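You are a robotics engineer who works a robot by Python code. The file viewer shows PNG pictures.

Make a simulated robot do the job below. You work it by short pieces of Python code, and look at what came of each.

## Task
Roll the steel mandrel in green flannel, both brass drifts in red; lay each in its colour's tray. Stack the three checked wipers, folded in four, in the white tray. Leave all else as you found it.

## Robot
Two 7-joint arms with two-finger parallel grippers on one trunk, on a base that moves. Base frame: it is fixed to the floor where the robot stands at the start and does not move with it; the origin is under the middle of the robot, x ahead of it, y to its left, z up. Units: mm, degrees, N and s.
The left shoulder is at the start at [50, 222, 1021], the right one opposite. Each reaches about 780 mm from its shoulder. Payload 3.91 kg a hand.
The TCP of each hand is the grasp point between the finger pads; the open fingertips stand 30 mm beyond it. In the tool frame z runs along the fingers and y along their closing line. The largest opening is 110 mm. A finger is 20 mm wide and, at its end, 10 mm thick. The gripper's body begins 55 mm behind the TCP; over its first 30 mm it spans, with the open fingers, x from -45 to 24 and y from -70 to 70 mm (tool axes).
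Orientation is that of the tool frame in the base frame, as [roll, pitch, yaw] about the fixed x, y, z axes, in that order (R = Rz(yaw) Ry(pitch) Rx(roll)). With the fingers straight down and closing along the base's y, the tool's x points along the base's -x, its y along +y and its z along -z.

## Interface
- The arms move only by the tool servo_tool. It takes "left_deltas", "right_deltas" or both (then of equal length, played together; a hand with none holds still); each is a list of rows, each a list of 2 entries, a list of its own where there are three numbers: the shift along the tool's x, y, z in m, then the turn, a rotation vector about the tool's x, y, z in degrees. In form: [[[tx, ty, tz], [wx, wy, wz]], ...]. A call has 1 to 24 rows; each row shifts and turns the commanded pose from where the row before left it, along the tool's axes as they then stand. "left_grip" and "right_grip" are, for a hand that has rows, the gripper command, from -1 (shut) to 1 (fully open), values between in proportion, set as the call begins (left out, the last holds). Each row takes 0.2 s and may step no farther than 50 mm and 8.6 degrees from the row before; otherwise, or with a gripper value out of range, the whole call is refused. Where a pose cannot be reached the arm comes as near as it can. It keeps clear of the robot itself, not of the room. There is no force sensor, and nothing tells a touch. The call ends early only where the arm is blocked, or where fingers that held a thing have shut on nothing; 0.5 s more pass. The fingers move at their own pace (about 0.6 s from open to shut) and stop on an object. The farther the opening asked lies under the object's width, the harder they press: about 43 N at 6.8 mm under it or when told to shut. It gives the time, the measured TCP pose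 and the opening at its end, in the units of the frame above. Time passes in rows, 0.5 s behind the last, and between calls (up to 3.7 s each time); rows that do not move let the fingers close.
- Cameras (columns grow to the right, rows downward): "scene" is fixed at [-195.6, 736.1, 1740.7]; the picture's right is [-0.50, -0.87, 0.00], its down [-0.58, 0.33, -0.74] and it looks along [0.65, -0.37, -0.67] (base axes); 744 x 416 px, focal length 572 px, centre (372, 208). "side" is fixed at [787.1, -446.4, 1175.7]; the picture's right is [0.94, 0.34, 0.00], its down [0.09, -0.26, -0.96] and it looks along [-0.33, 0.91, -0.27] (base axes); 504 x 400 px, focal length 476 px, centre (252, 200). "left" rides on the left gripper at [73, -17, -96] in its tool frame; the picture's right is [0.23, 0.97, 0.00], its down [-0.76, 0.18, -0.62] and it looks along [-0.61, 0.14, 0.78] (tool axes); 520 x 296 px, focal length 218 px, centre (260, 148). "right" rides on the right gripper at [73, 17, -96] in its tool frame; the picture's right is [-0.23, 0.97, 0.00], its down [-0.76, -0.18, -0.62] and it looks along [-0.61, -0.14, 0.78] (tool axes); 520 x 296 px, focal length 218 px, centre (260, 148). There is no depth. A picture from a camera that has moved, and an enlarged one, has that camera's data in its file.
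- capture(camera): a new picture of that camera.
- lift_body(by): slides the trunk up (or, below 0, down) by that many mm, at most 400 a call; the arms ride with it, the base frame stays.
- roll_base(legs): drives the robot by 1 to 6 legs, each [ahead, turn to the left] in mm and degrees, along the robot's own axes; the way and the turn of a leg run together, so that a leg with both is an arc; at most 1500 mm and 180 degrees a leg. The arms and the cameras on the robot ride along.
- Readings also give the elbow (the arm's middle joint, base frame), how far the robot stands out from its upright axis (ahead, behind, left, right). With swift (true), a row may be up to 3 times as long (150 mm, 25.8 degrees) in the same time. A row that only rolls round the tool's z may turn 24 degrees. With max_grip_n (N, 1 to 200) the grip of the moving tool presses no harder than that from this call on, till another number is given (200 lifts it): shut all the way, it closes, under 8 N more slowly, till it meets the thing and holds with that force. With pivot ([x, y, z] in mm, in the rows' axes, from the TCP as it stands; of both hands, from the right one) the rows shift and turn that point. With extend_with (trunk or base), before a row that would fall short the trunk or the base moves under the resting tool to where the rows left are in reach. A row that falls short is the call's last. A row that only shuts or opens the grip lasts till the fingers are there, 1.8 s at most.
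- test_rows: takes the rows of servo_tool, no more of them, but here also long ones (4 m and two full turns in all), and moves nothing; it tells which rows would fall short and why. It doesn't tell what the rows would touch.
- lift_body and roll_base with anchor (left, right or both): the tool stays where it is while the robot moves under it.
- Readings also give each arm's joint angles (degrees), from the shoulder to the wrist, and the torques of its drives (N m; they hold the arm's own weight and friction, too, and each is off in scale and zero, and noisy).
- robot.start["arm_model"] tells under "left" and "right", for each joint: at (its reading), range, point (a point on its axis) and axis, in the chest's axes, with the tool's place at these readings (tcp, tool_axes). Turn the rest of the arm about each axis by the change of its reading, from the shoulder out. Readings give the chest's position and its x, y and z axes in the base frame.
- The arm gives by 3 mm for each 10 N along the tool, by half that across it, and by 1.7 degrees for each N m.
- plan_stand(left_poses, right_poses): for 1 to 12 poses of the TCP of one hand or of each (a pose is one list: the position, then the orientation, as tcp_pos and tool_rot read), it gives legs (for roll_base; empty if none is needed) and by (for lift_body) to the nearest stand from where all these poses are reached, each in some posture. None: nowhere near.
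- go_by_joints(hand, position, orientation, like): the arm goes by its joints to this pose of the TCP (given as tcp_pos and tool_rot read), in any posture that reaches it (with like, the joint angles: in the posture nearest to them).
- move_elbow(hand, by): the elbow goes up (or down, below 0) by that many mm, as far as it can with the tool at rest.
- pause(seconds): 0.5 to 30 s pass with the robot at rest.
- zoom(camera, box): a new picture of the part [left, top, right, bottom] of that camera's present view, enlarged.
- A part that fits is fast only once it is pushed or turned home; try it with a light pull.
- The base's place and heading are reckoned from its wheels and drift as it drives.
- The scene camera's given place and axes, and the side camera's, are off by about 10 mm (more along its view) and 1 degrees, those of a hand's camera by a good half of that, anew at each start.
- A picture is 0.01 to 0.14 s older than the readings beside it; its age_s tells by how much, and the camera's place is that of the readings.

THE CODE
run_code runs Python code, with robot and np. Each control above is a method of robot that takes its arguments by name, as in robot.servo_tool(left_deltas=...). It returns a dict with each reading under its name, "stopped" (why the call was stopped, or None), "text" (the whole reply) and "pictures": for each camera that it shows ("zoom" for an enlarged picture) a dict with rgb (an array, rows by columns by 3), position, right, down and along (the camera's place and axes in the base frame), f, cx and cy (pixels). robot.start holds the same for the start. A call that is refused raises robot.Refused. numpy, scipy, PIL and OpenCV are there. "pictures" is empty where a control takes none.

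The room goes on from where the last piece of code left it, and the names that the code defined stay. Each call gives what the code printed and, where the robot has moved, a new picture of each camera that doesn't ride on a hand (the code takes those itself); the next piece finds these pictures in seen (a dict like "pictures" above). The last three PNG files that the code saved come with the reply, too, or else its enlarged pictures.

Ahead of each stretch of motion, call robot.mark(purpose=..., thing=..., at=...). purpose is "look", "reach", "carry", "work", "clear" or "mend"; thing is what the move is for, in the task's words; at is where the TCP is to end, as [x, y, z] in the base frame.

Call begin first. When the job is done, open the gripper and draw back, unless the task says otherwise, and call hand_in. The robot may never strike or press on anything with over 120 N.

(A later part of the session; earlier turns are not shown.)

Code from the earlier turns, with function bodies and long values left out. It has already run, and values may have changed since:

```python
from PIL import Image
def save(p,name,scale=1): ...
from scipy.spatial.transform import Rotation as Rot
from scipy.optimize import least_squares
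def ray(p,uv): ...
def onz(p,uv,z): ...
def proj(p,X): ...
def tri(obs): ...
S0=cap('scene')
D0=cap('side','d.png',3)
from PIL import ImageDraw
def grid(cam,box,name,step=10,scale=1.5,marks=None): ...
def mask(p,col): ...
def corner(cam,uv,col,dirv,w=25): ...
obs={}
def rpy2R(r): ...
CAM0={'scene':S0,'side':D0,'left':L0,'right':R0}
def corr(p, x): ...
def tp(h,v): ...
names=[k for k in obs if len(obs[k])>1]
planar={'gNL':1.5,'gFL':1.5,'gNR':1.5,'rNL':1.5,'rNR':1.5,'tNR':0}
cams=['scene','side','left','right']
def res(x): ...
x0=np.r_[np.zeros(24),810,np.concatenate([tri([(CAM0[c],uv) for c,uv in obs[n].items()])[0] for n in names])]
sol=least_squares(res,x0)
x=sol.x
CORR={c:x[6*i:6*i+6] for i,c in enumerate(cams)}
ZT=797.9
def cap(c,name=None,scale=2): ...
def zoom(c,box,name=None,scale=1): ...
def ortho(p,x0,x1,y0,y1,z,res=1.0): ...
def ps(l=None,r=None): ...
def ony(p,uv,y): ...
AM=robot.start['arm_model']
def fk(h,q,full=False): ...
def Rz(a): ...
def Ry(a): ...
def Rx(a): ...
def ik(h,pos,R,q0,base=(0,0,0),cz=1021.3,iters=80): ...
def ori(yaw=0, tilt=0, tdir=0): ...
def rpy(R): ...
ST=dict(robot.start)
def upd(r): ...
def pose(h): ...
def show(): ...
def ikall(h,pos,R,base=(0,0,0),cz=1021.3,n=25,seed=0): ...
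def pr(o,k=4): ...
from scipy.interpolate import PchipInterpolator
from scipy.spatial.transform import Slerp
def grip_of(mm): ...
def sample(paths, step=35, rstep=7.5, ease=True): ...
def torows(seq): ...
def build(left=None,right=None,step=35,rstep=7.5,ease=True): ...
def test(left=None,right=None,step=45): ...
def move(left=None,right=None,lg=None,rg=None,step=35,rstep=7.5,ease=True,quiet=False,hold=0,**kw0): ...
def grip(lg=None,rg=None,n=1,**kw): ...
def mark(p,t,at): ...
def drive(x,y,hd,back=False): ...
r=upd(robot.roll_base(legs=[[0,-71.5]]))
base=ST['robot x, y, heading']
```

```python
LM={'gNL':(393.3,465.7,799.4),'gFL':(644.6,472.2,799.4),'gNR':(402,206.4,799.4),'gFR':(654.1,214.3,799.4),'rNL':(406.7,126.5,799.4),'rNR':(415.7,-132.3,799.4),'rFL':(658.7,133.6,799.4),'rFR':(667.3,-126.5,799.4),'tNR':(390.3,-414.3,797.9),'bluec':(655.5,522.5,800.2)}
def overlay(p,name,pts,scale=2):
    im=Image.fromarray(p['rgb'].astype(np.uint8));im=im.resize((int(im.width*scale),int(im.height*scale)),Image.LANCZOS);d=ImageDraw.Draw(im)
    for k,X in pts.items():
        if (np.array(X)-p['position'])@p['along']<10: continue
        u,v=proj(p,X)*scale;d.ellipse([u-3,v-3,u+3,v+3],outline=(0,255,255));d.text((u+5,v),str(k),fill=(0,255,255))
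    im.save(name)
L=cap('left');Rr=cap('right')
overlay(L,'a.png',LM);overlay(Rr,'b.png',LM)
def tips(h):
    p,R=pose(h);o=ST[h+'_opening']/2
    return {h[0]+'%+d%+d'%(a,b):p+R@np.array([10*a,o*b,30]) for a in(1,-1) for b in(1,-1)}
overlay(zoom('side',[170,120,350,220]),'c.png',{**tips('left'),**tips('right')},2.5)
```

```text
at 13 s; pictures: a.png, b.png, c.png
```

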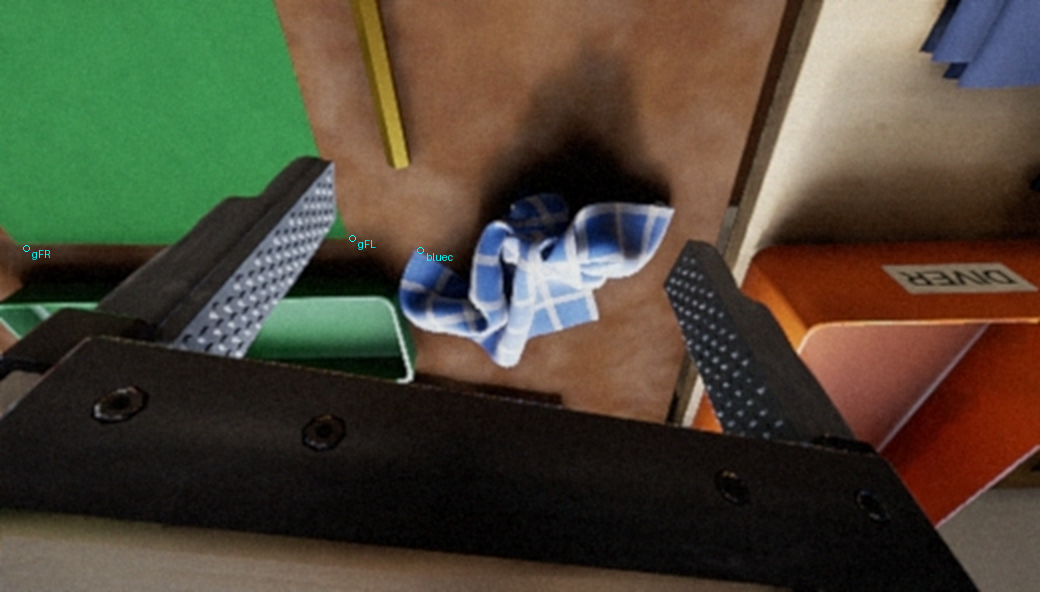

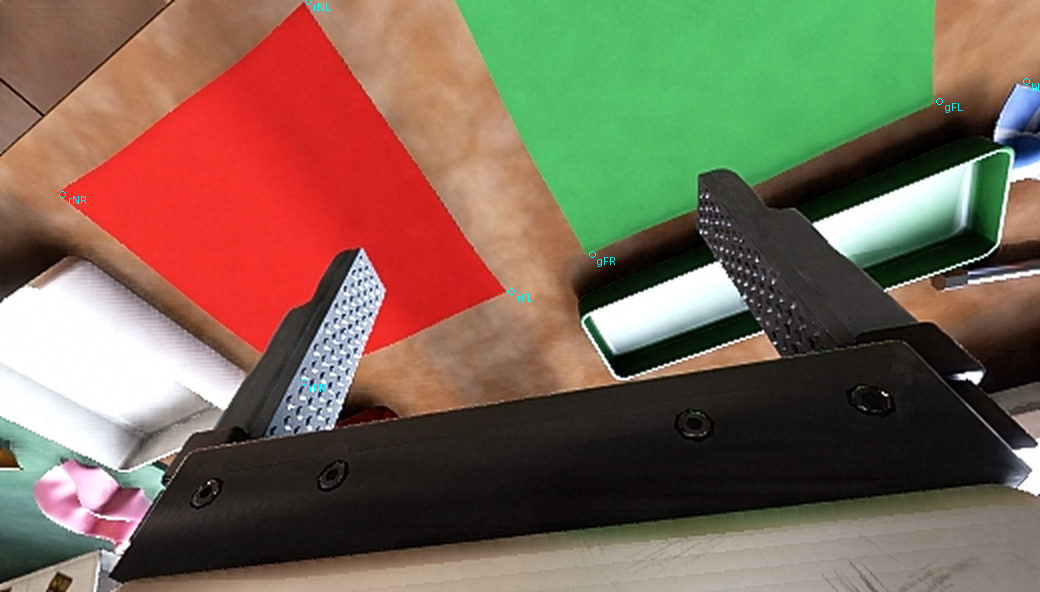

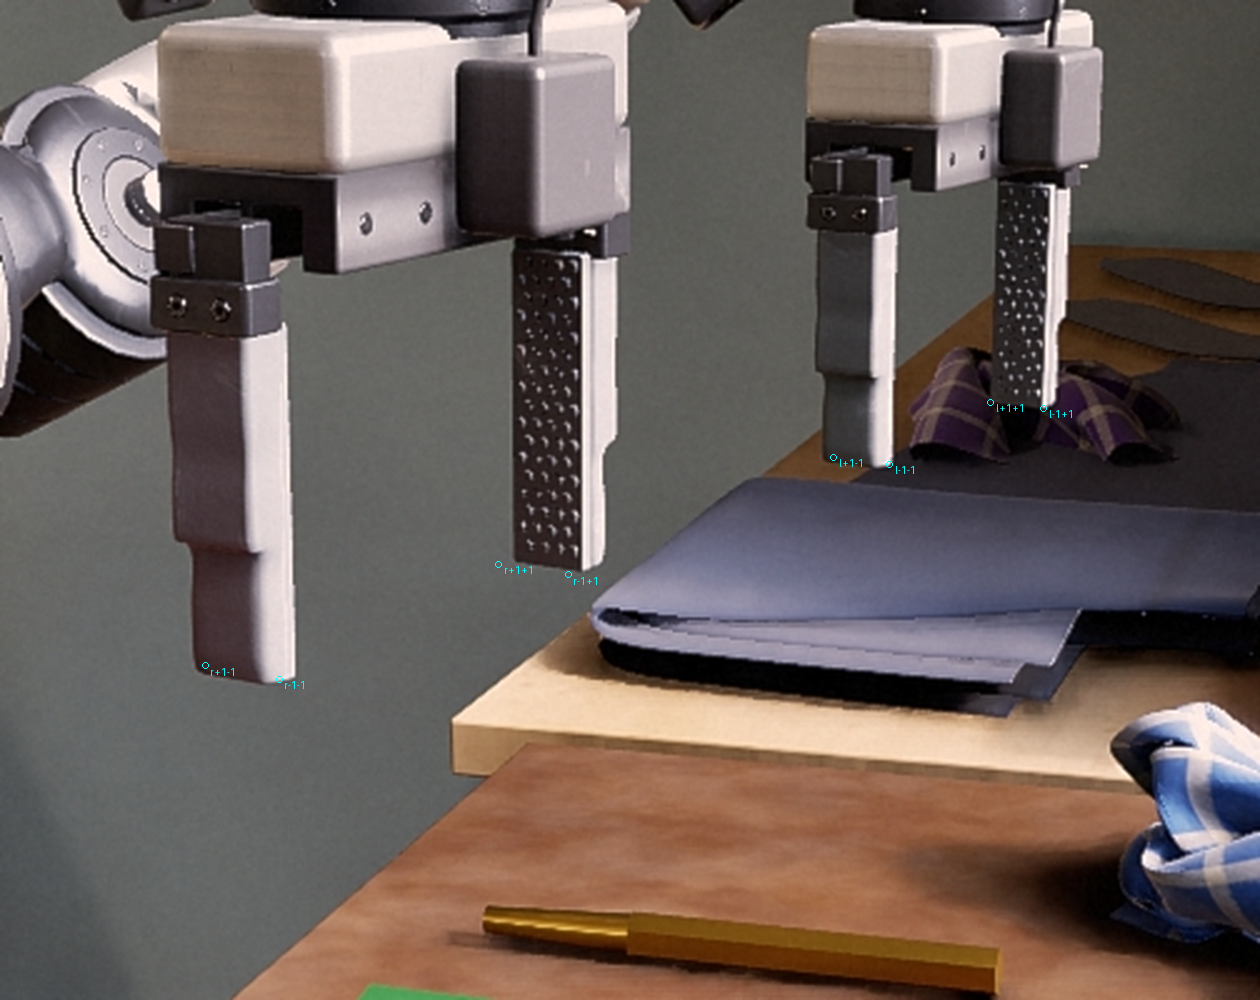

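```python
def raw(c): return robot.capture(camera=c)['pictures'][c]
_c,_z=cap,zoom
L1=raw('left');R1=raw('right')
obs2={'gFL':{'left':corner('left',(171,119),'g',(1,1),w=10),'right':corner('right',(467,52),'g',(1,1))},
'gFR':{'left':(9.5,124),'right':corner('right',(294,126),'g',(-.3,1),w=15)},
'rFL':{'right':corner('right',(253,147),'r',(1,0.3))},'rNR':{'right':corner('right',(31,96),'r',(-1,0))},'rNL':{'right':corner('right',(153,1),'r',(0,-1))}}
obs['gFR']['scene']=corner('scene',(387,214),'g',(1,-1),w=10)
obs['rFL']['scene']=corner('scene',(413,201),'r',(-1,0),w=10)
print(obs2,obs['gFR'],obs['rFL'])
del obs2['gFR']['left']
pz=robot.zoom(camera='side',box=[170,120,350,220])['pictures']['zoom']
def unz(pz,p0,uv,s): 
    k=pz['f']/p0['f'];return ((uv[0]/s-pz['cx'])/k+p0['cx'],(uv[1]/s-pz['cy'])/k+p0['cy'])
T={**tips('left'),**tips('right')}
known2=[('side',T['r+1+1'],unz(pz,D0,(514,563),2.5)),('side',T['r-1+1'],unz(pz,D0,(584,572),2.5)),('side',T['r-1-1'],unz(pz,D0,(295,679),2.5)),('side',T['l-1+1'],unz(pz,D0,(1048,408),2.5)),('side',T['l-1-1'],unz(pz,D0,(895,464),2.5))]
def Wp(X,w): return Rz(w[2])@np.array(X,float)+[w[0],w[1],0]
def Wcam(p,w):
    q=dict(p);q['position']=Wp(p['position'],w)
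    for k in('right','down','along'): q[k]=Rz(w[2])@p[k]
    return q
names=[k for k in obs if len(obs[k])>1]
planar.update(gFR=1.5,rFL=1.5)
def res2(x):
    r=list(res(x[:-3]));w=x[-3:]
    C={'side':corr(D0,x[6:12]),'left':Wcam(corr(L1,x[12:18]),w),'right':Wcam(corr(R1,x[18:24]),w)}
    for c,X,uv in known2: r+=list((proj(C[c],Wp(X,w))-uv)/.5)
    for n in obs2:
        j=names.index(n)
        for c,uv in obs2[n].items(): r+=list((proj(C[c],x[25+3*j:28+3*j])-uv)/.5)
    return np.array(r)
x0=np.r_[np.concatenate([CORR[c] for c in cams]),ZT,np.concatenate([tri([(CAM0[c],uv) for c,uv in obs[n].items()])[0] for n in names]),0,0,0]
sol=least_squares(res2,x0,loss='soft_l1');x=sol.x
print(x[:24].reshape(4,6),x[24],sol.cost,x[-3:]);print(res2(x)[-24:])
for j,n in enumerate(names): print(n,x[25+3*j:28+3*j])
```

```text
Traceback (most recent call last):
  File "code16", line 7, in <module>
    'rFL':{'right':corner('right',(253,147),'r',(1,0.3))},'rNR':{'right':corner('right',(31,96),'r',(-1,0))},'rNL':{'right':corner('right',(153,1),'r',(0,-1))}}
                                                                                                                            ~~~~~~^^^^^^^^^^^^^^^^^^^^^^^^^^^^
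  File "code5", line 21, in corner
    p=zoom(cam,[uv[0]-w,uv[1]-w*0.6,uv[0]+w,uv[1]+w*0.6]); p0=cap(cam); k=p['f']/p0['f']
  File "code9", line 9, in zoom
    p=corr(robot.zoom(camera=c,box=box)['pictures']['zoom'],CORR[c])
           ~~~~~~~~~~^^^^^^^^^^^^^^^^^^
Refused: -14.0 is not a number from 0 to 296
at 13 s; pictures: 090_zoom.png, 092_zoom.png, 094_zoom.png
```

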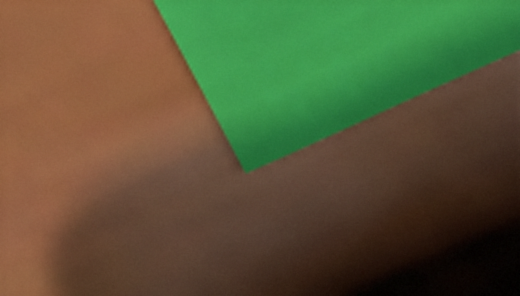

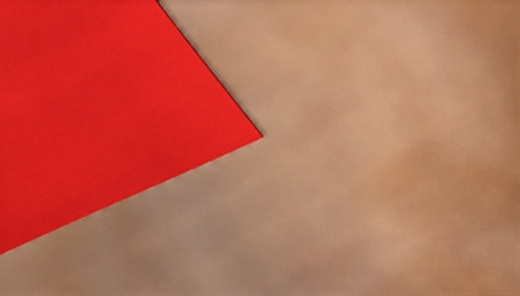

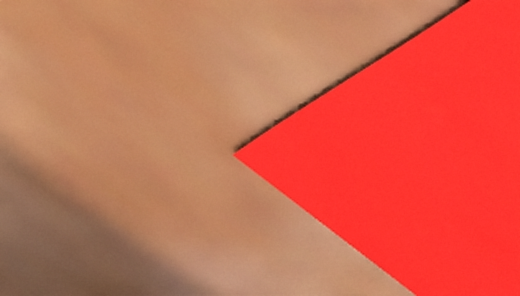

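```python
obs2={'gFL':{'left':corner('left',(171,119),'g',(1,1),w=10),'right':corner('right',(467,52),'g',(1,1))},
'gFR':{'right':corner('right',(294,126),'g',(-.3,1),w=15)},
'rFL':{'right':corner('right',(253,147),'r',(1,0.3))},'rNR':{'right':corner('right',(31,96),'r',(-1,0))}}
obs['gFR']['scene']=corner('scene',(387,214),'g',(1,-1),w=10)
obs['rFL']['scene']=corner('scene',(413,201),'r',(-1,0),w=10)
print(obs2,obs['gFR'],obs['rFL'])
pz=robot.zoom(camera='side',box=[170,120,350,220])['pictures']['zoom']
def unz(pz,p0,uv,s): 
    k=pz['f']/p0['f'];return ((uv[0]/s-pz['cx'])/k+p0['cx'],(uv[1]/s-pz['cy'])/k+p0['cy'])
T={**tips('left'),**tips('right')}
known2=[('side',T['r+1+1'],unz(pz,D0,(514,563),2.5)),('side',T['r-1+1'],unz(pz,D0,(584,572),2.5)),('side',T['r-1-1'],unz(pz,D0,(295,679),2.5)),('side',T['l-1+1'],unz(pz,D0,(1048,408),2.5)),('side',T['l-1-1'],unz(pz,D0,(895,464),2.5))]
def Wp(X,w): return Rz(w[2])@np.array(X,float)+[w[0],w[1],0]
def Wcam(p,w):
    q=dict(p);q['position']=Wp(p['position'],w)
    for k in('right','down','along'): q[k]=Rz(w[2])@p[k]
    return q
names=[k for k in obs if len(obs[k])>1]
planar.update(gFR=1.5,rFL=1.5)
def res2(x):
    r=list(res(x[:-3]));w=x[-3:]
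    C={'side':corr(D0,x[6:12]),'left':Wcam(corr(L1,x[12:18]),w),'right':Wcam(corr(R1,x[18:24]),w)}
    for c,X,uv in known2: r+=list((proj(C[c],Wp(X,w))-uv)/.5)
    for n in obs2:
        j=names.index(n)
        for c,uv in obs2[n].items(): r+=list((proj(C[c],x[25+3*j:28+3*j])-uv)/.5)
    return np.array(r)
x0=np.r_[np.concatenate([CORR[c] for c in cams]),ZT,np.concatenate([tri([(CAM0[c],uv) for c,uv in obs[n].items()])[0] for n in names]),0,0,0]
sol=least_squares(res2,x0,loss='soft_l1');x=sol.x
print(x[:24].reshape(4,6),x[24],sol.cost,x[-3:].round(2).tolist());print(res2(x)[-20:])
for j,n in enumerate(names): print(n,x[25+3*j:28+3*j])
Image.new('RGB',(8,8)).save('a.png')
```

```text
{'gFL': {'left': (np.float64(174.22), np.float64(118.72)), 'right': (np.float64(466.53), np.float64(51.85))}, 'gFR': {'right': (np.float64(293.09), np.float64(127.47))}, 'rFL': {'right': (np.float64(253.15), np.float64(145.83))}, 'rNR': {'right': (np.float64(28.52), np.float64(96.56))}} {'side': (np.float64(312.72), np.float64(311.96)), 'scene': (np.float64(385.59), np.float64(214.78))} {'side': (np.float64(303.14), np.float64(339.44)), 'scene': (np.float64(412.47), np.float64(202.28))}
[[ 0.2 -2.5  1.2 -0.9 -0.1  0.1]
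 [ 2.5  2.8 -1.5 -0.2  0.1  0.2]
 [ 2.9 -0.4  6.  -0.4 -0.4 -0.5]
 [-2.8  0.2 -1.9  0.1  0.3  0.2]] 798.449907530839 11.398892401055651 [1.86, 1.88, 0.14]
[-0.7 -0.2 -0.6  0.2  0.4 -0.6 -0.1 -0.1  0.2 -0.2 -0.3 -0.1  0.2 -0.2  0.  -0.  -0.  -0.  -0.2  0. ]
gNL [393.2 465.5 799.9]
gFL [644.3 472.1 800. ]
gNR [401.5 206.6 799.9]
rNL [406.2 126.6 799.9]
rNR [ 415.7 -131.7  799.9]
rFL [657.5 133.4 800.1]
gFR [652.9 213.4 800.1]
tNR [ 390.4 -413.1  798.4]
dtip [413.4 516.5 805.8]
gtab [ 422.1 -433.5  797.7]
bluec [655.  522.5 800.8]
at 13 s; pictures: a.png
```

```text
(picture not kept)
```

```python
CORR={c:x[6*i:6*i+6].copy() for i,c in enumerate(cams)};ZT=798.4;W=x[-3:].copy()
for j,n in enumerate(names): LM[n]=x[25+3*j:28+3*j].copy()
def fix(p,c):
    p=corr(p,CORR[c]); return Wcam(p,W) if c in('left','right') else p
def cap(c,name=None,scale=2):
    p=fix(robot.capture(camera=c)['pictures'][c],c)
    if name: save(p,name,scale)
    return p
def zoom(c,box,name=None,scale=1):
    w,h={'scene':(744,416),'side':(504,400)}.get(c,(520,296))
    box=[float(np.clip(box[0],0,w)),float(np.clip(box[1],0,h)),float(np.clip(box[2],0,w)),float(np.clip(box[3],0,h))]
    p=fix(robot.zoom(camera=c,box=box)['pictures']['zoom'],c)
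    if name: save(p,name,scale)
    return p
def pose(h): return Wp(ST[h+'_tcp_pos'],W),Rz(W[2])@rpy2R(ST[h+'_tool_rot'])
def toodo(p): return Rz(-W[2])@(np.array(p,float)-[W[0],W[1],0])
def wbase():
    c=Wp(ST['chest position'],W);a=ST['chest axes'][0];return (c[0],c[1],np.degrees(np.arctan2(a[1],a[0]))+W[2])
def cz(): return ST['chest position'][2]
def jq(h): return np.array(ST[h+'_joint angles'])
def jpath(h,q1,n=7):
    b=wbase()
    for t in np.linspace(0,1,n):
        p,R,P,A=fk(h,jq(h)*(1-t)+t*np.array(q1),True);f=lambda v:Rz(b[2])@v+[b[0],b[1],cz()]
        print('  tip',f(p+R[:,2]*30),'dir',Rz(b[2])@R[:,2],'elbow',f(P[3]))
def goj(h,p,R,like=None):
    kw={} if like is None else {'like':[float(v) for v in like]}
    r=upd(robot.go_by_joints(hand=h,position=[float(v) for v in toodo(p)],orientation=[float(v) for v in rpy(Rz(-W[2])@R)],**kw));print(h,pose(h)[0],jq(h),r['stopped']);return r
def mark(p,t,at): robot.mark(purpose=p,thing=t,at=[float(v) for v in toodo(at)])
Rm=ori(-104,5,-14)
q,e,el=ik('left',(832,571,915),Rm,[95,45,-80,47,80,-95,-92],wbase(),cz());print(q,e,el);jpath('left',q)
```

```text
[ 94.9  44.4 -79.4  46.1  82.7 -97.5 -89.5] 0.0 [ 538.2  626.3 1044.4]
  tip [542.4 602.7 962.5] dir [-0.  0. -1.] elbow [ 327.7  773.6 1093.8]
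  tip [594.5 619.2 941.6] dir [ 0.  -0.2 -1. ] elbow [ 348.3  777.1 1045.6]
  tip [647.  622.1 910.2] dir [ 0.  -0.3 -1. ] elbow [ 383.   766.7 1008.6]
  tip [698.4 609.7 878.2] dir [ 0.  -0.4 -0.9] elbow [426.2 743.8 988.5]
  tip [746.9 589.1 856.5] dir [ 0.  -0.3 -0.9] elbow [471.2 710.8 988.3]
  tip [792.3 572.6 855.3] dir [ 0.  -0.2 -1. ] elbow [ 510.7  670.7 1007.8]
  tip [834.5 570.4 885.1] dir [ 0.1 -0.  -1. ] elbow [ 538.2  626.3 1044.4]
at 13 s; pictures: none, as the robot has not moved
```

```python
q,e,el=ik('left',(826,572,950),ori(-104,6,-14),[100,45,-85,47,85,-98,-92],wbase(),cz());print(q,e,el);jpath('left',q)
mark('reach','steel mandrel',(836,570,830))
goj('left',(826,572,950),ori(-104,6,-14),q)
L=cap('left');overlay(L,'a.png',{'R':(816,488,807),'L':(857,652,807),**LM})
```

```text
[100.9  45.3 -84.3  47.4  86.4 -99.1 -88.8] 0.3 [ 533.   631.  1065.4]
  tip [542.4 602.7 962.5] dir [-0.  0. -1.] elbow [ 327.7  773.6 1093.8]
  tip [591.8 618.  942.8] dir [ 0.  -0.2 -1. ] elbow [ 347.6  777.3 1046. ]
  tip [642.7 618.8 914.4] dir [ 0.  -0.3 -0.9] elbow [ 382.4  767.  1010.5]
  tip [693.5 604.5 887.5] dir [ 0.  -0.4 -0.9] elbow [426.2 744.4 993.4]
  tip [742.1 583.7 872.9] dir [ 0.  -0.3 -0.9] elbow [471.1 712.1 997.7]
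  tip [787.7 569.2 880.3] dir [ 0.  -0.2 -1. ] elbow [ 509.   673.3 1022.9]
  tip [828.9 571.3 920.2] dir [ 0.1 -0.  -1. ] elbow [ 533.   631.  1065.4]
left [825.8 571.9 949.7] [  98.2   45.4  -78.5   47.9   82.5 -100.5  -88.9] None
at 16 s; pictures: scene, side, a.png
```

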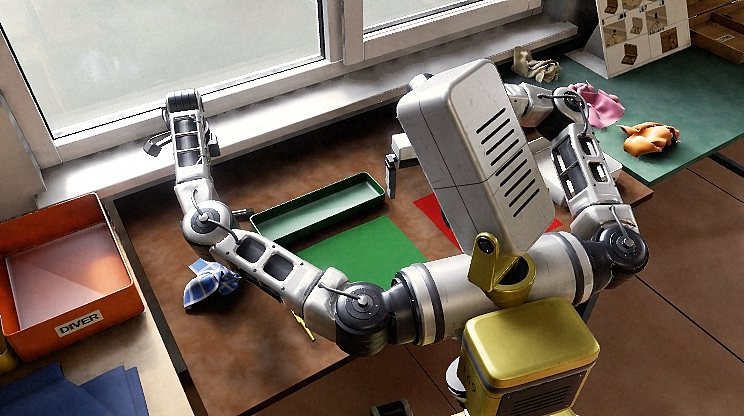

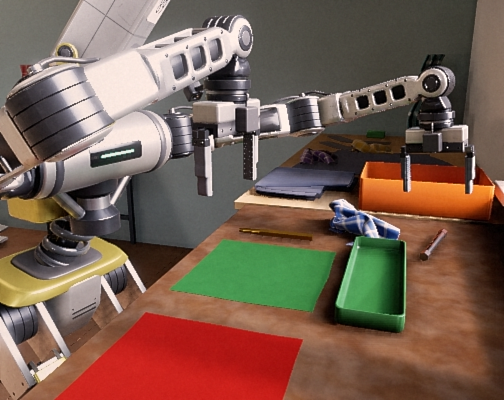

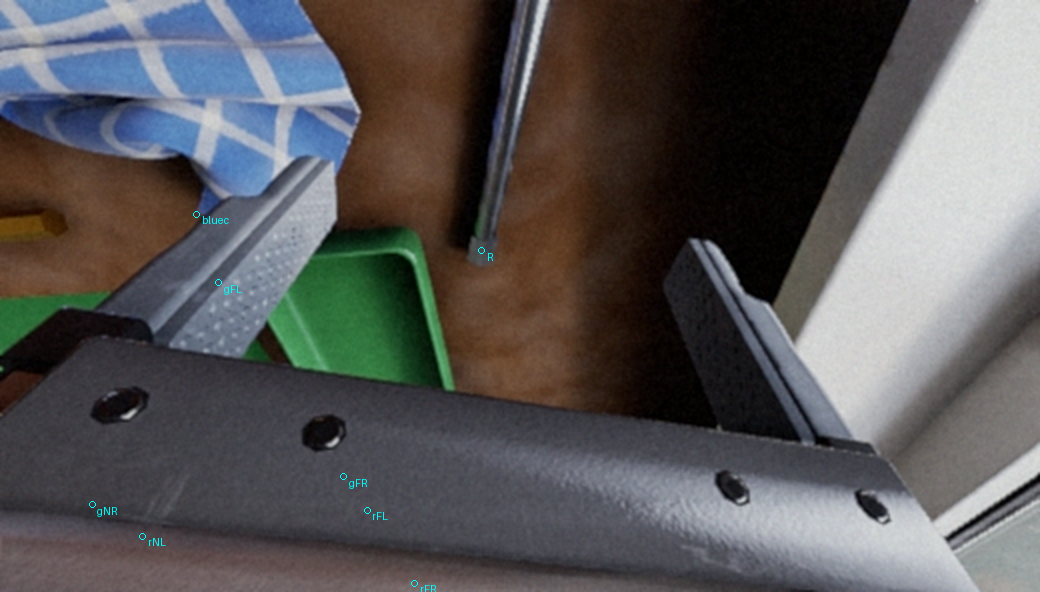

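```python
S=corr(S0,CORR['scene']);D=corr(D0,CORR['side'])
for uv in [(240.5,131),(246,105),(256,50),(266.5,1)]: print(onz(L,uv,ZT+8.5))
print(onz(S,(180.7,224.5),ZT+8.5),onz(S,(253.7,211),ZT+8.5))
print('tray',tri([(L,(205,116)),(D,(404,241))]))
print('sill',[tri([(L,(386,152)),(S,(120,178))])], onz(L,(455,1),870),onz(S,(200,152),870))
ortho(L,700,1000,400,700,ZT+8.5,.4).save('a.png')
```

```text
[814.7 479.3 806.9]
[824.1 516.7 806.9]
[837.8 578.3 806.9]
[848.4 619.4 806.9]
[857.3 648.6 806.9] [815.6 483.8 806.9]
tray (array([775.6, 516.1, 825.1]), [1.8, 1.8])
sill [(array([ 735.7,  728.5, 1098.9]), [22.9, 22.9])] [973.2 622.9 870. ] [1019.7  538.1  870. ]
at 16 s; pictures: a.png
```

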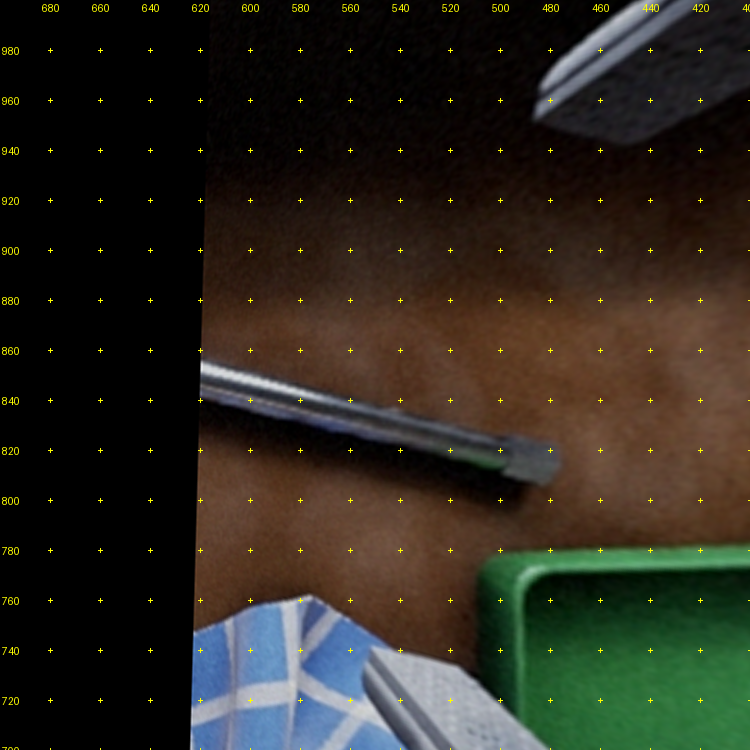

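```python
def at(tip,R): return (np.array(tip,float)-30*R[:,2],R)
def tip(h): p,R=pose(h);return p+30*R[:,2]
Rm=ori(-104,3,-14)
move(left=[at((835.5,566,850),Rm),at((835.5,566,ZT+3.5),Rm)],lg=42,step=30)
grip(lg=0)
print(tip('left'))
cap('left','a.png')
```

```text
left at [833.7 566.6 831.6] err [-0.3  0.2 -0.3] rot err 0.3 open 41.6 q [ 85.  44. -78.  46.  81. -91. -89.]
open 13.9 110.0 None
[835.2 566.4 801.6]
at 18 s; pictures: scene, side, a.png
```

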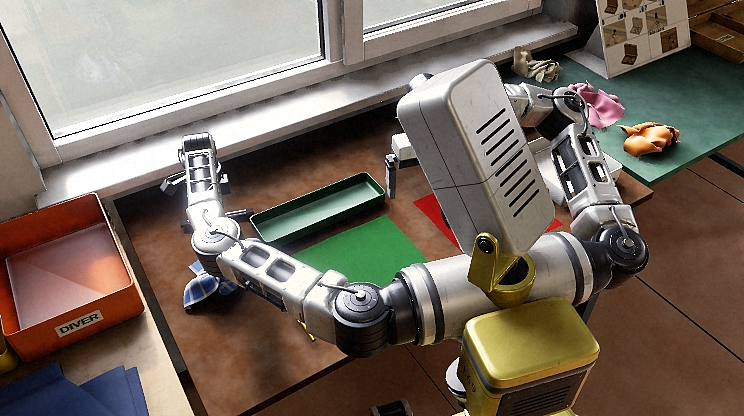

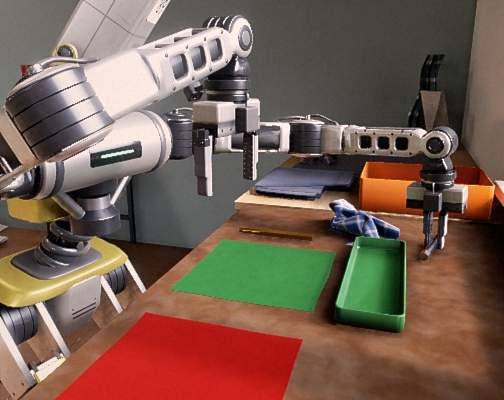

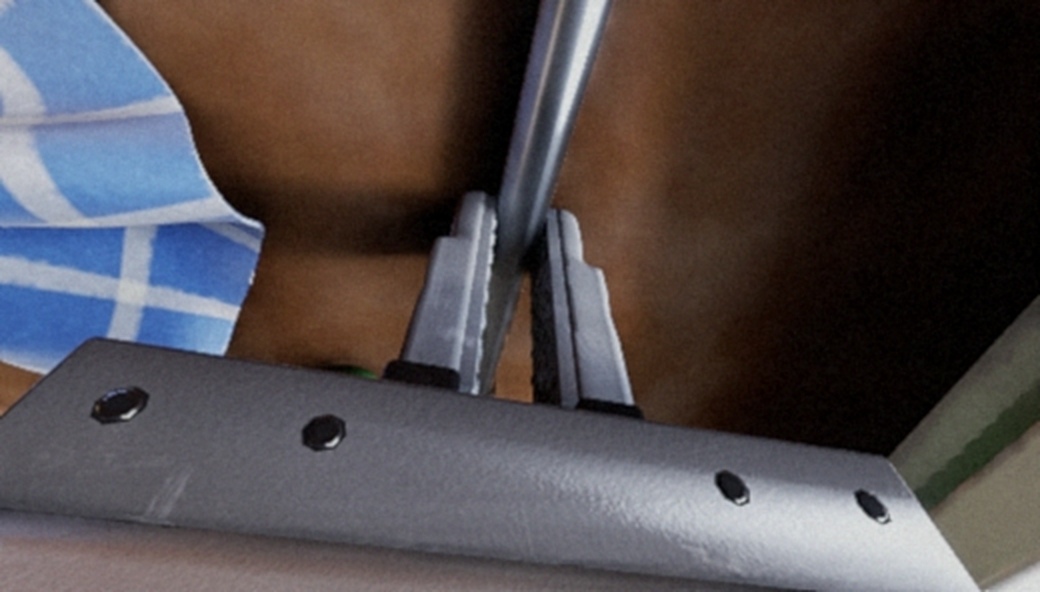

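```python
mark('carry','steel mandrel',(564,340,833))
pr_,Rr_=pose('right')
Rr1=ori(-103)
print(ik('right',(620,60,980),Rr1,jq('right'),wbase(),cz()))
move(left=[at((830,562,860),Rm),at((760,470,905),ori(-103,2,-14)),at((660,400,905),ori(-103))],
     right=[((530,190,1015),ori(-30)),((580,110,1000),ori(-70)),((610,40,985),Rr1)],rg=45,step=40,rstep=8)
r=upd(robot.roll_base(legs=[[-82,15.2]]));show();print(wbase())
L=cap('left');Rr=cap('right');overlay(L,'a.png',LM);overlay(Rr,'b.png',LM)
```

```text
(array([106.6,  26.6, -86.7,  80.9, -76.8, 102.7, -34.1]), 0.1, array([ 401.6, -116.3, 1102. ]))
left at [660.1 400.4 937. ] err [0.1 0.4 2. ] rot err 0.3 open 13.9 q [  98.   49.  -81.   99.   98. -104.  -37.]
right at [610.8  39.8 985. ] err [ 0.8 -0.2  0. ] rot err 0.4 open 45.1 q [115.  30. -98.  83. -69.  97. -37.]
left [531.  530.6 936.4] [-179.9    0.2   92.5] open 13.9 q [  98.3   48.6  -81.    99.    98.1 -104.   -37.6] el [336.0, 731.0, 1054.0]
right [576.9 169.6 985.1] [179.9  -0.1  92.1] open 45.1 q [115.3  30.  -98.2  83.2 -68.9  97.  -37.1] el [398.0, -54.0, 1132.0]
base [93.8, 285.6, 1.7] chest [92.6, 290.1, 1020.3] t 22.7 stopped None
(np.float64(93.7554944655323), np.float64(292.1996112606931), np.float64(2.1213638042106484))
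at 23 s; pictures: scene, side, a.png, b.png
```

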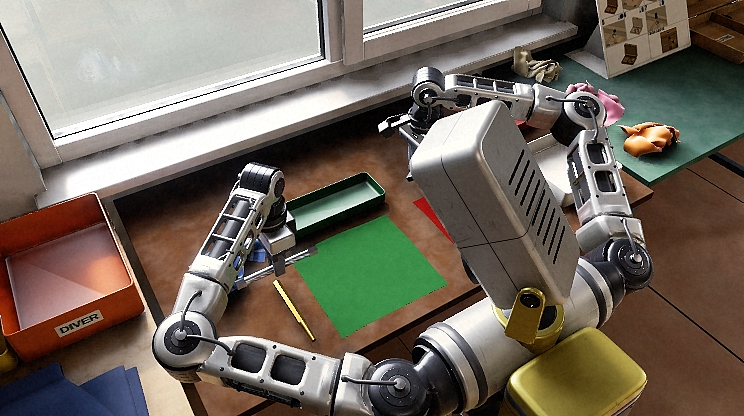

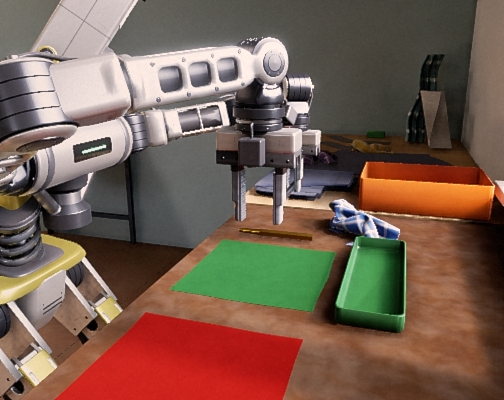

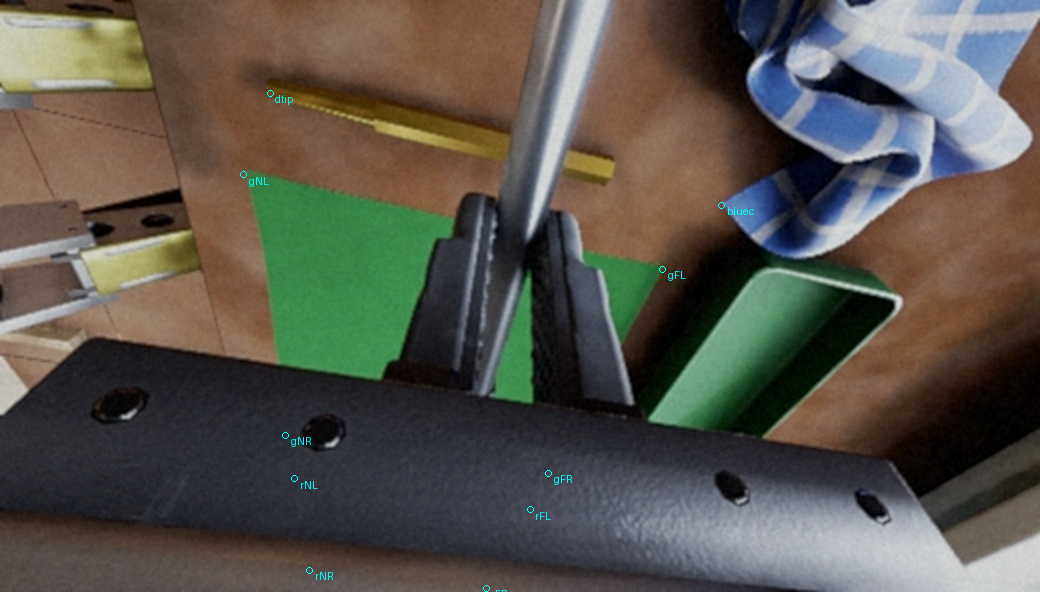

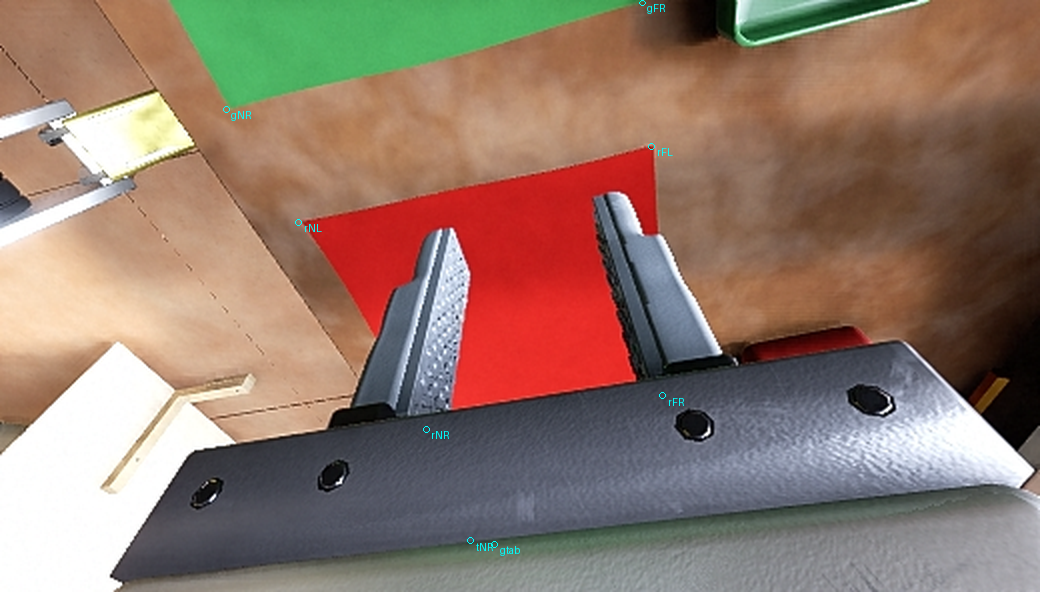

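```python
def refit(ob):
    global W
    f=lambda w: np.concatenate([proj(Wcam(p,w),X)-uv for p,uv,X in ob])
    s=least_squares(f,np.zeros(3),loss='soft_l1');w=s.x
    t=Wp([W[0],W[1],0],w);W=np.array([t[0],t[1],W[2]+w[2]]);print('W',W.round(2).tolist(),'res',f(w))
refit([(L,corner('left',(123,85.5),'g',(-1,-1),w=15),LM['gNL']),(L,corner('left',(331.5,133),'g',(1,-.5),w=15),LM['gFL']),
(Rr,corner('right',(114.5,54),'g',(-.5,1),w=15),LM['gNR']),(Rr,corner('right',(150.5,111),'r',(-1,-.3),w=15),LM['rNL']),(Rr,corner('right',(326.5,73),'r',(1,-1),w=15),LM['rFL'])])
HD=1.9;ux=Rz(HD)[:,0];uy=Rz(HD)[:,1];uzv=np.array([0,0,1.])
gF=(LM['gFL']+LM['gFR'])/2;gF[2]=ZT
Rg=ori(-90+HD)
c=gF-85*ux
mark('carry','steel mandrel',c+[0,0,35])
move(left=[at(c+[-5,40,75],Rg),at(c+[0,0,35],Rg),at(c+[0,0,5.2],Rg)],step=30)
zoom('side',[200,200,380,330],'a.png',2);cap('left','b.png')
```

```text
W [-0.51, 3.2, -0.08] res [-0.3  2.6  0.   1.1 -0.8 -0.2 -0.4 -0.2  0.7 -0.7]
left at [562.9 340.  833. ] err [-0.8  0.  -0.6] rot err 0.2 open 13.9 q [ 89.  17. -88.  84.  89. -91. -23.]
at 25 s; pictures: scene, side, a.png, b.png
```

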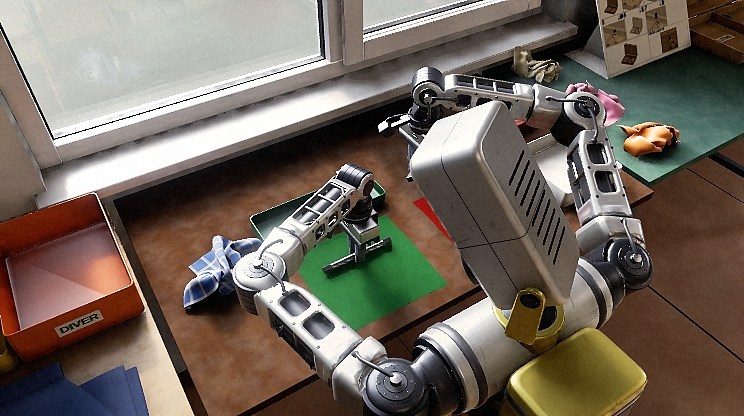

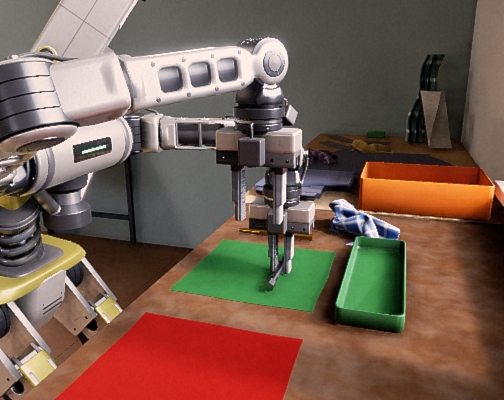

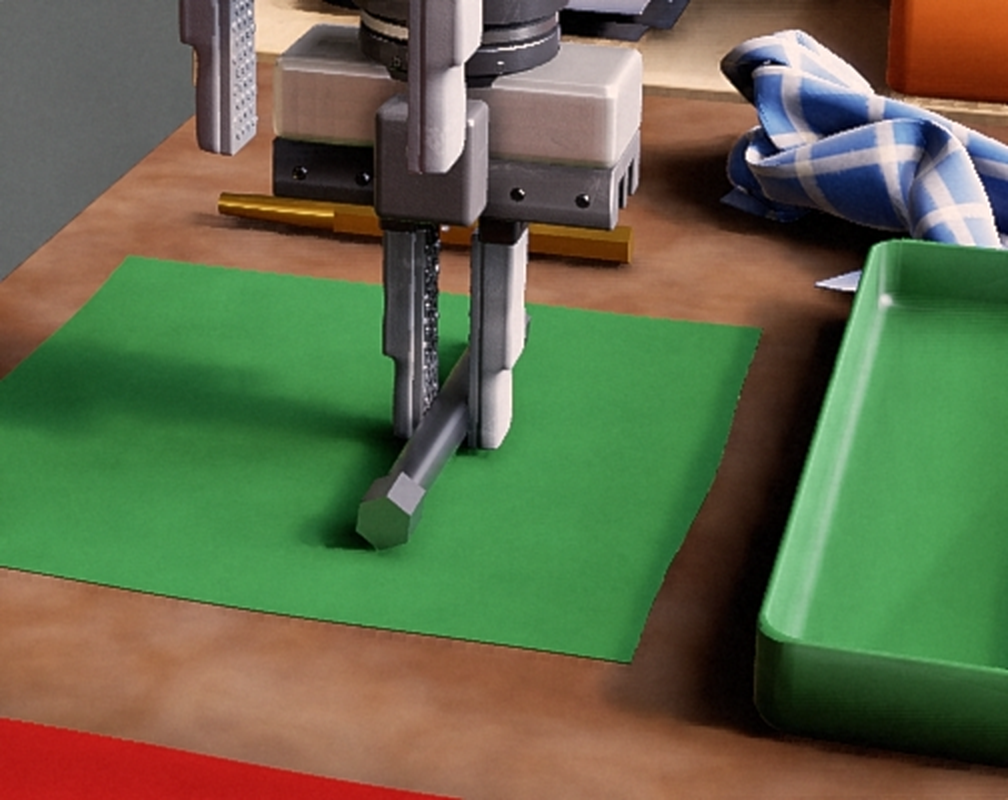

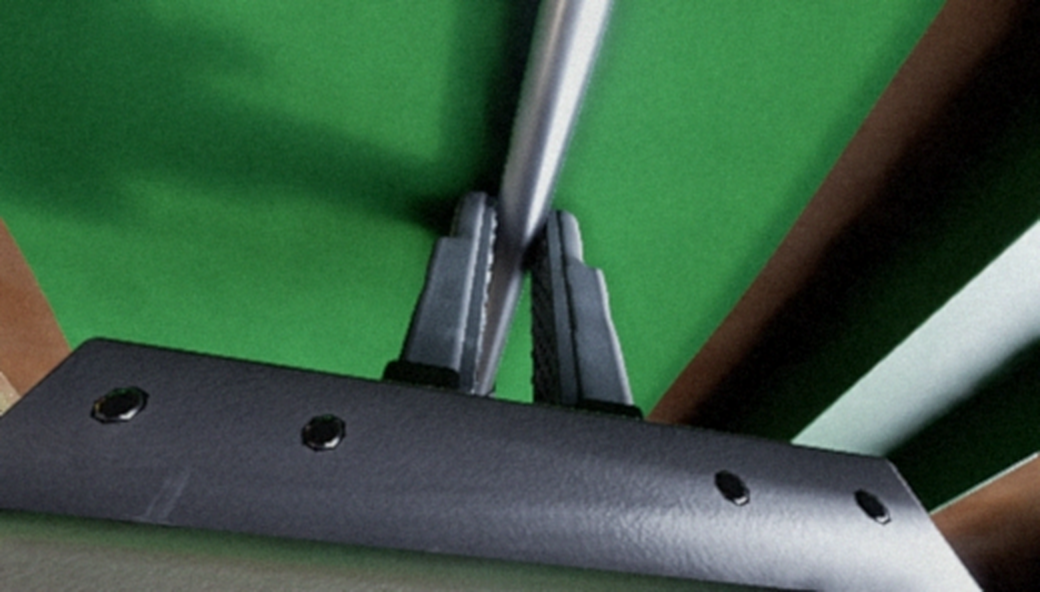

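```python
mark('clear','steel mandrel',c+[0,0,70])
grip(lg=34)
Rp=ori(-90+HD,-2,HD)
pL=gF+104*uy-13*ux;pR=gF-104*uy-13*ux
mark('reach','green flannel',pL+[0,0,30])
move(left=[at(c+[0,0,45],Rg),at(c+60*uy+40*ux+[0,0,60],Rg),at(pL+[0,0,22],Rp)],
     right=[((590,180,960),Rg),at(pR-15*ux-10*uy+[0,0,75],Rg),at(pR+[0,0,22],Rp)],rg=34,step=35)
L=cap('left');Rr=cap('right');overlay(L,'a.png',LM);overlay(Rr,'b.png',LM)
zoom('side',[200,200,380,330],'c.png',2)
```

```text
open 33.9 45.1 None
left at [633.4 446.6 850.2] err [ 0.2  0.3 -0.2] rot err 0.3 open 33.9 q [ 90.  23. -87.  67.  90. -94. -46.]
right at [639.6 238.5 850.2] err [-0.5  0.  -0.2] rot err 0.2 open 34.1 q [  99.   13. -102.   61.  -76.   86.  -43.]
at 28 s; pictures: scene, side, a.png, b.png, c.png
```

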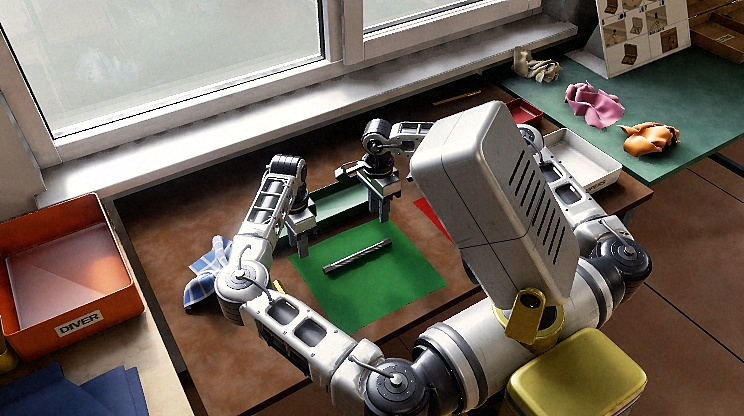

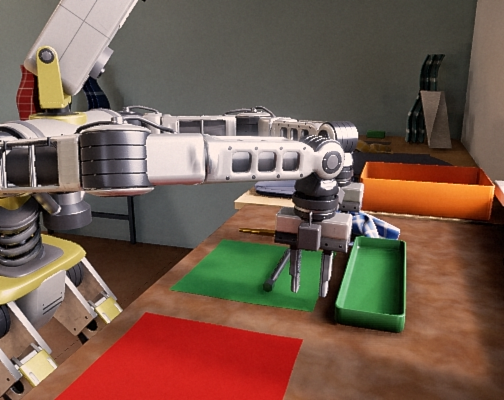

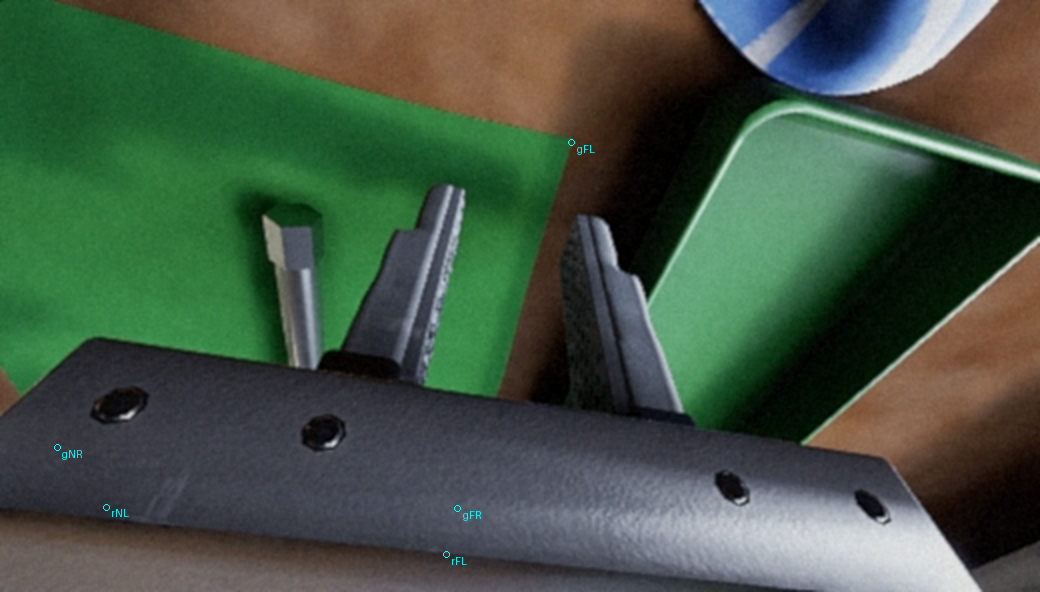

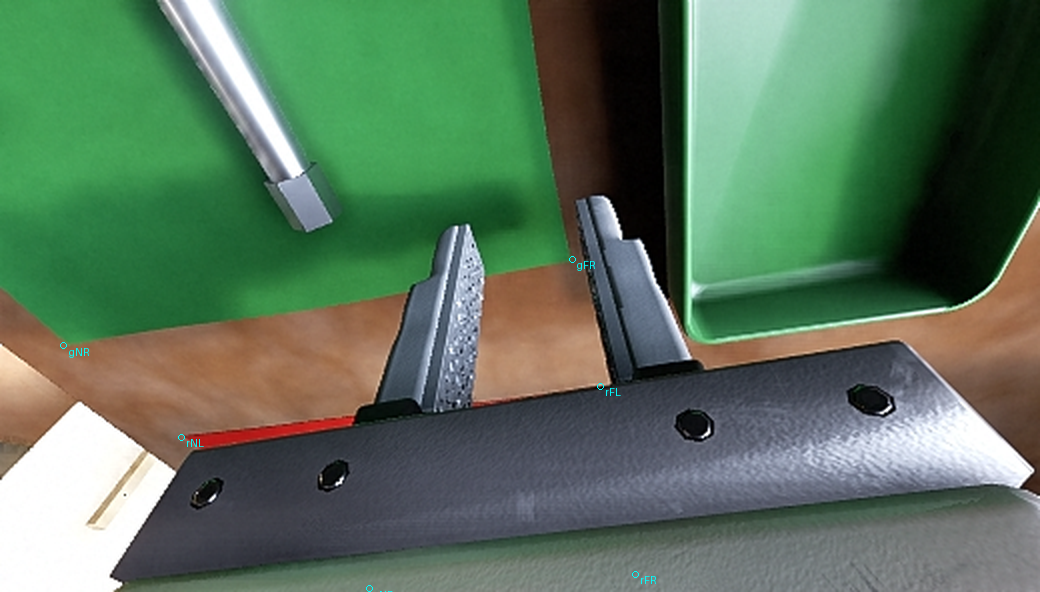

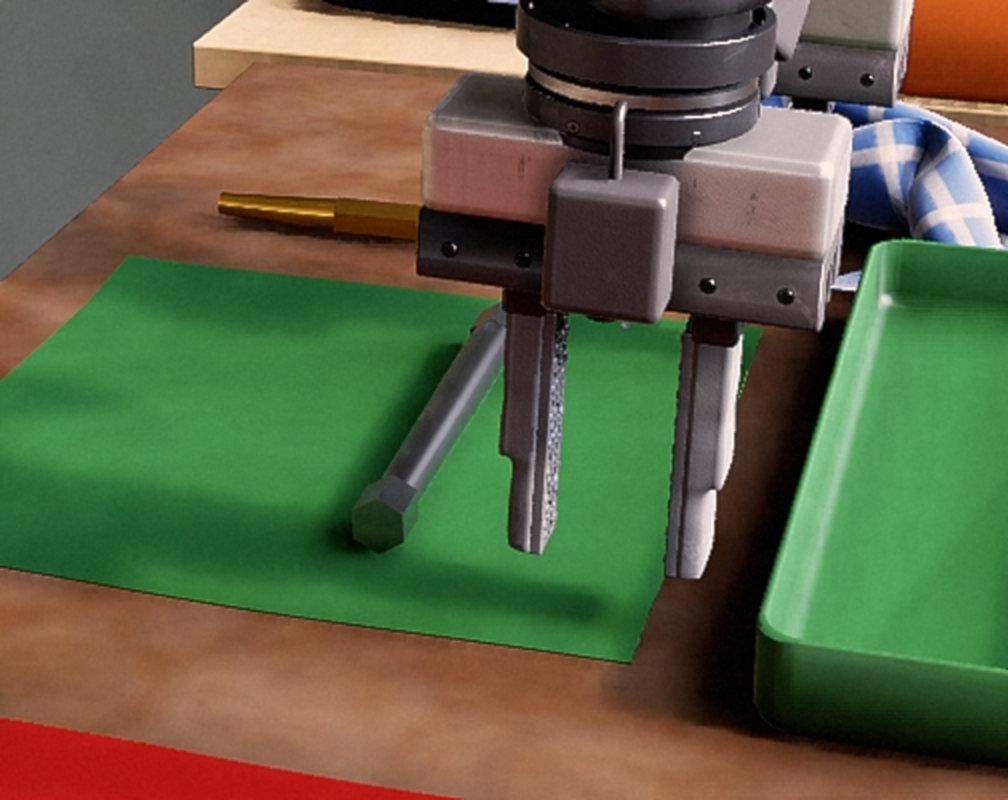

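```python
move(left=[at(pL+[0,0,-0.8],Rp)],right=[at(pR+[0,0,-0.8],Rp)],step=10)
print(tip('left'),tip('right'),ST['left_joint torques'],ST['right_joint torques'])
zoom('side',[260,260,360,330],'c.png',2)
```

```text
left at [632.9 445.6 830.7] err [-0.3 -0.7  3.1] rot err 0.3 open 33.7 q [ 88.  23. -87.  67.  89. -93. -46.]
right at [639.5 238.2 830.6] err [-0.6 -0.3  3. ] rot err 0.3 open 34.1 q [  97.   13. -103.   62.  -77.   84.  -43.]
[631.9 445.7 800.7] [638.6 238.1 800.6] [11.9, 0.49, 3.67, 0.17, -0.13, 0.26, 0.03] [14.36, 0.16, 2.94, -1.23, 0.13, -0.21, 0.04]
at 29 s; pictures: scene, side, c.png
```

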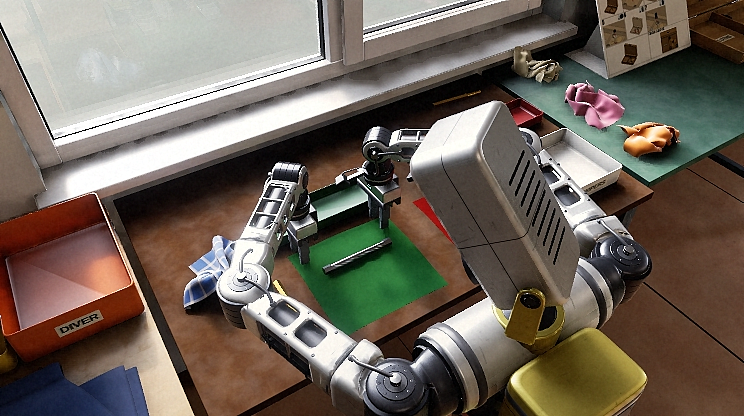

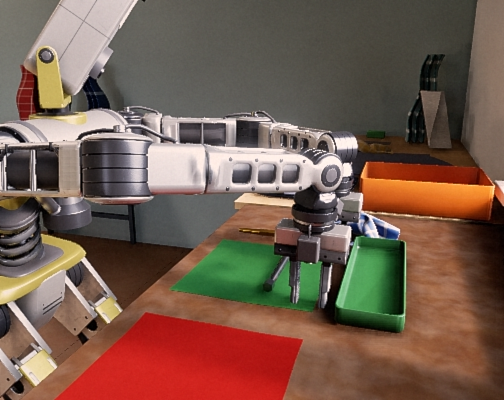

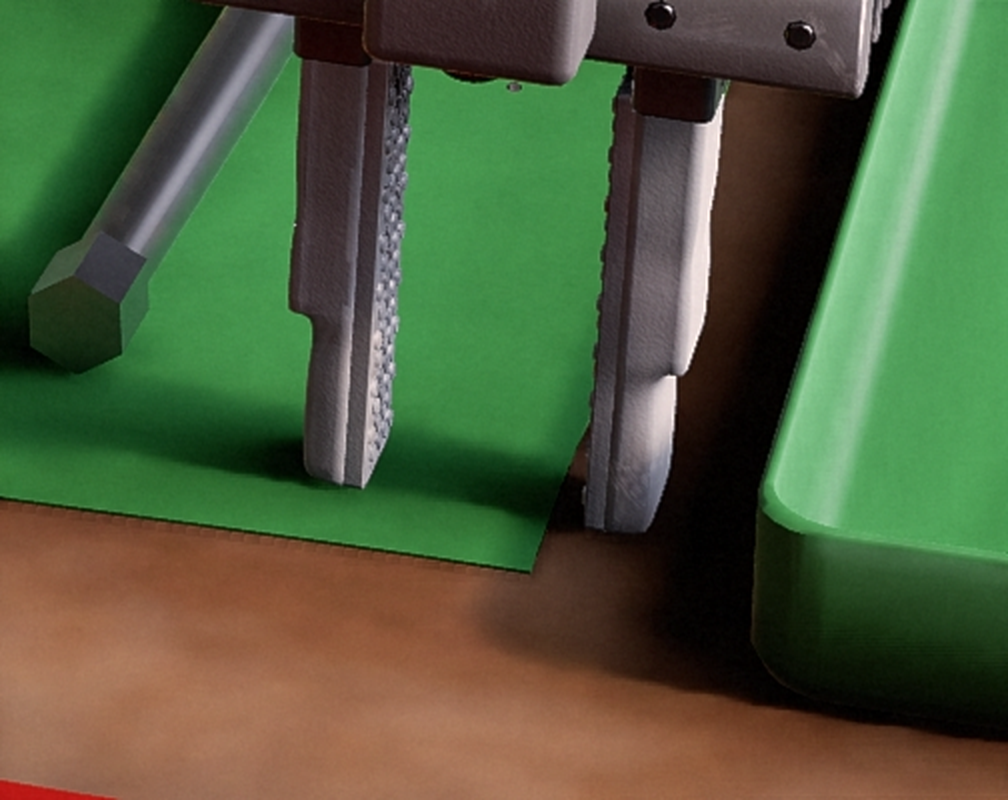

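```python
grip(lg=0,rg=0)
print(tip('left'),tip('right'),ST['left_joint torques'],ST['right_joint torques'])
zoom('side',[260,260,360,330],'c.png',2);cap('left','a.png');cap('right','b.png')
```

```text
open 2.0 2.0 None
[631.8 445.2 801. ] [638.5 238.7 800.9] [12.89, 0.38, 3.17, -0.31, -0.28, -0.1, -0.04] [13.69, 0.5, 2.56, -1.76, -0.17, -0.12, -0.04]
at 29 s; pictures: scene, side, c.png, a.png, b.png
```

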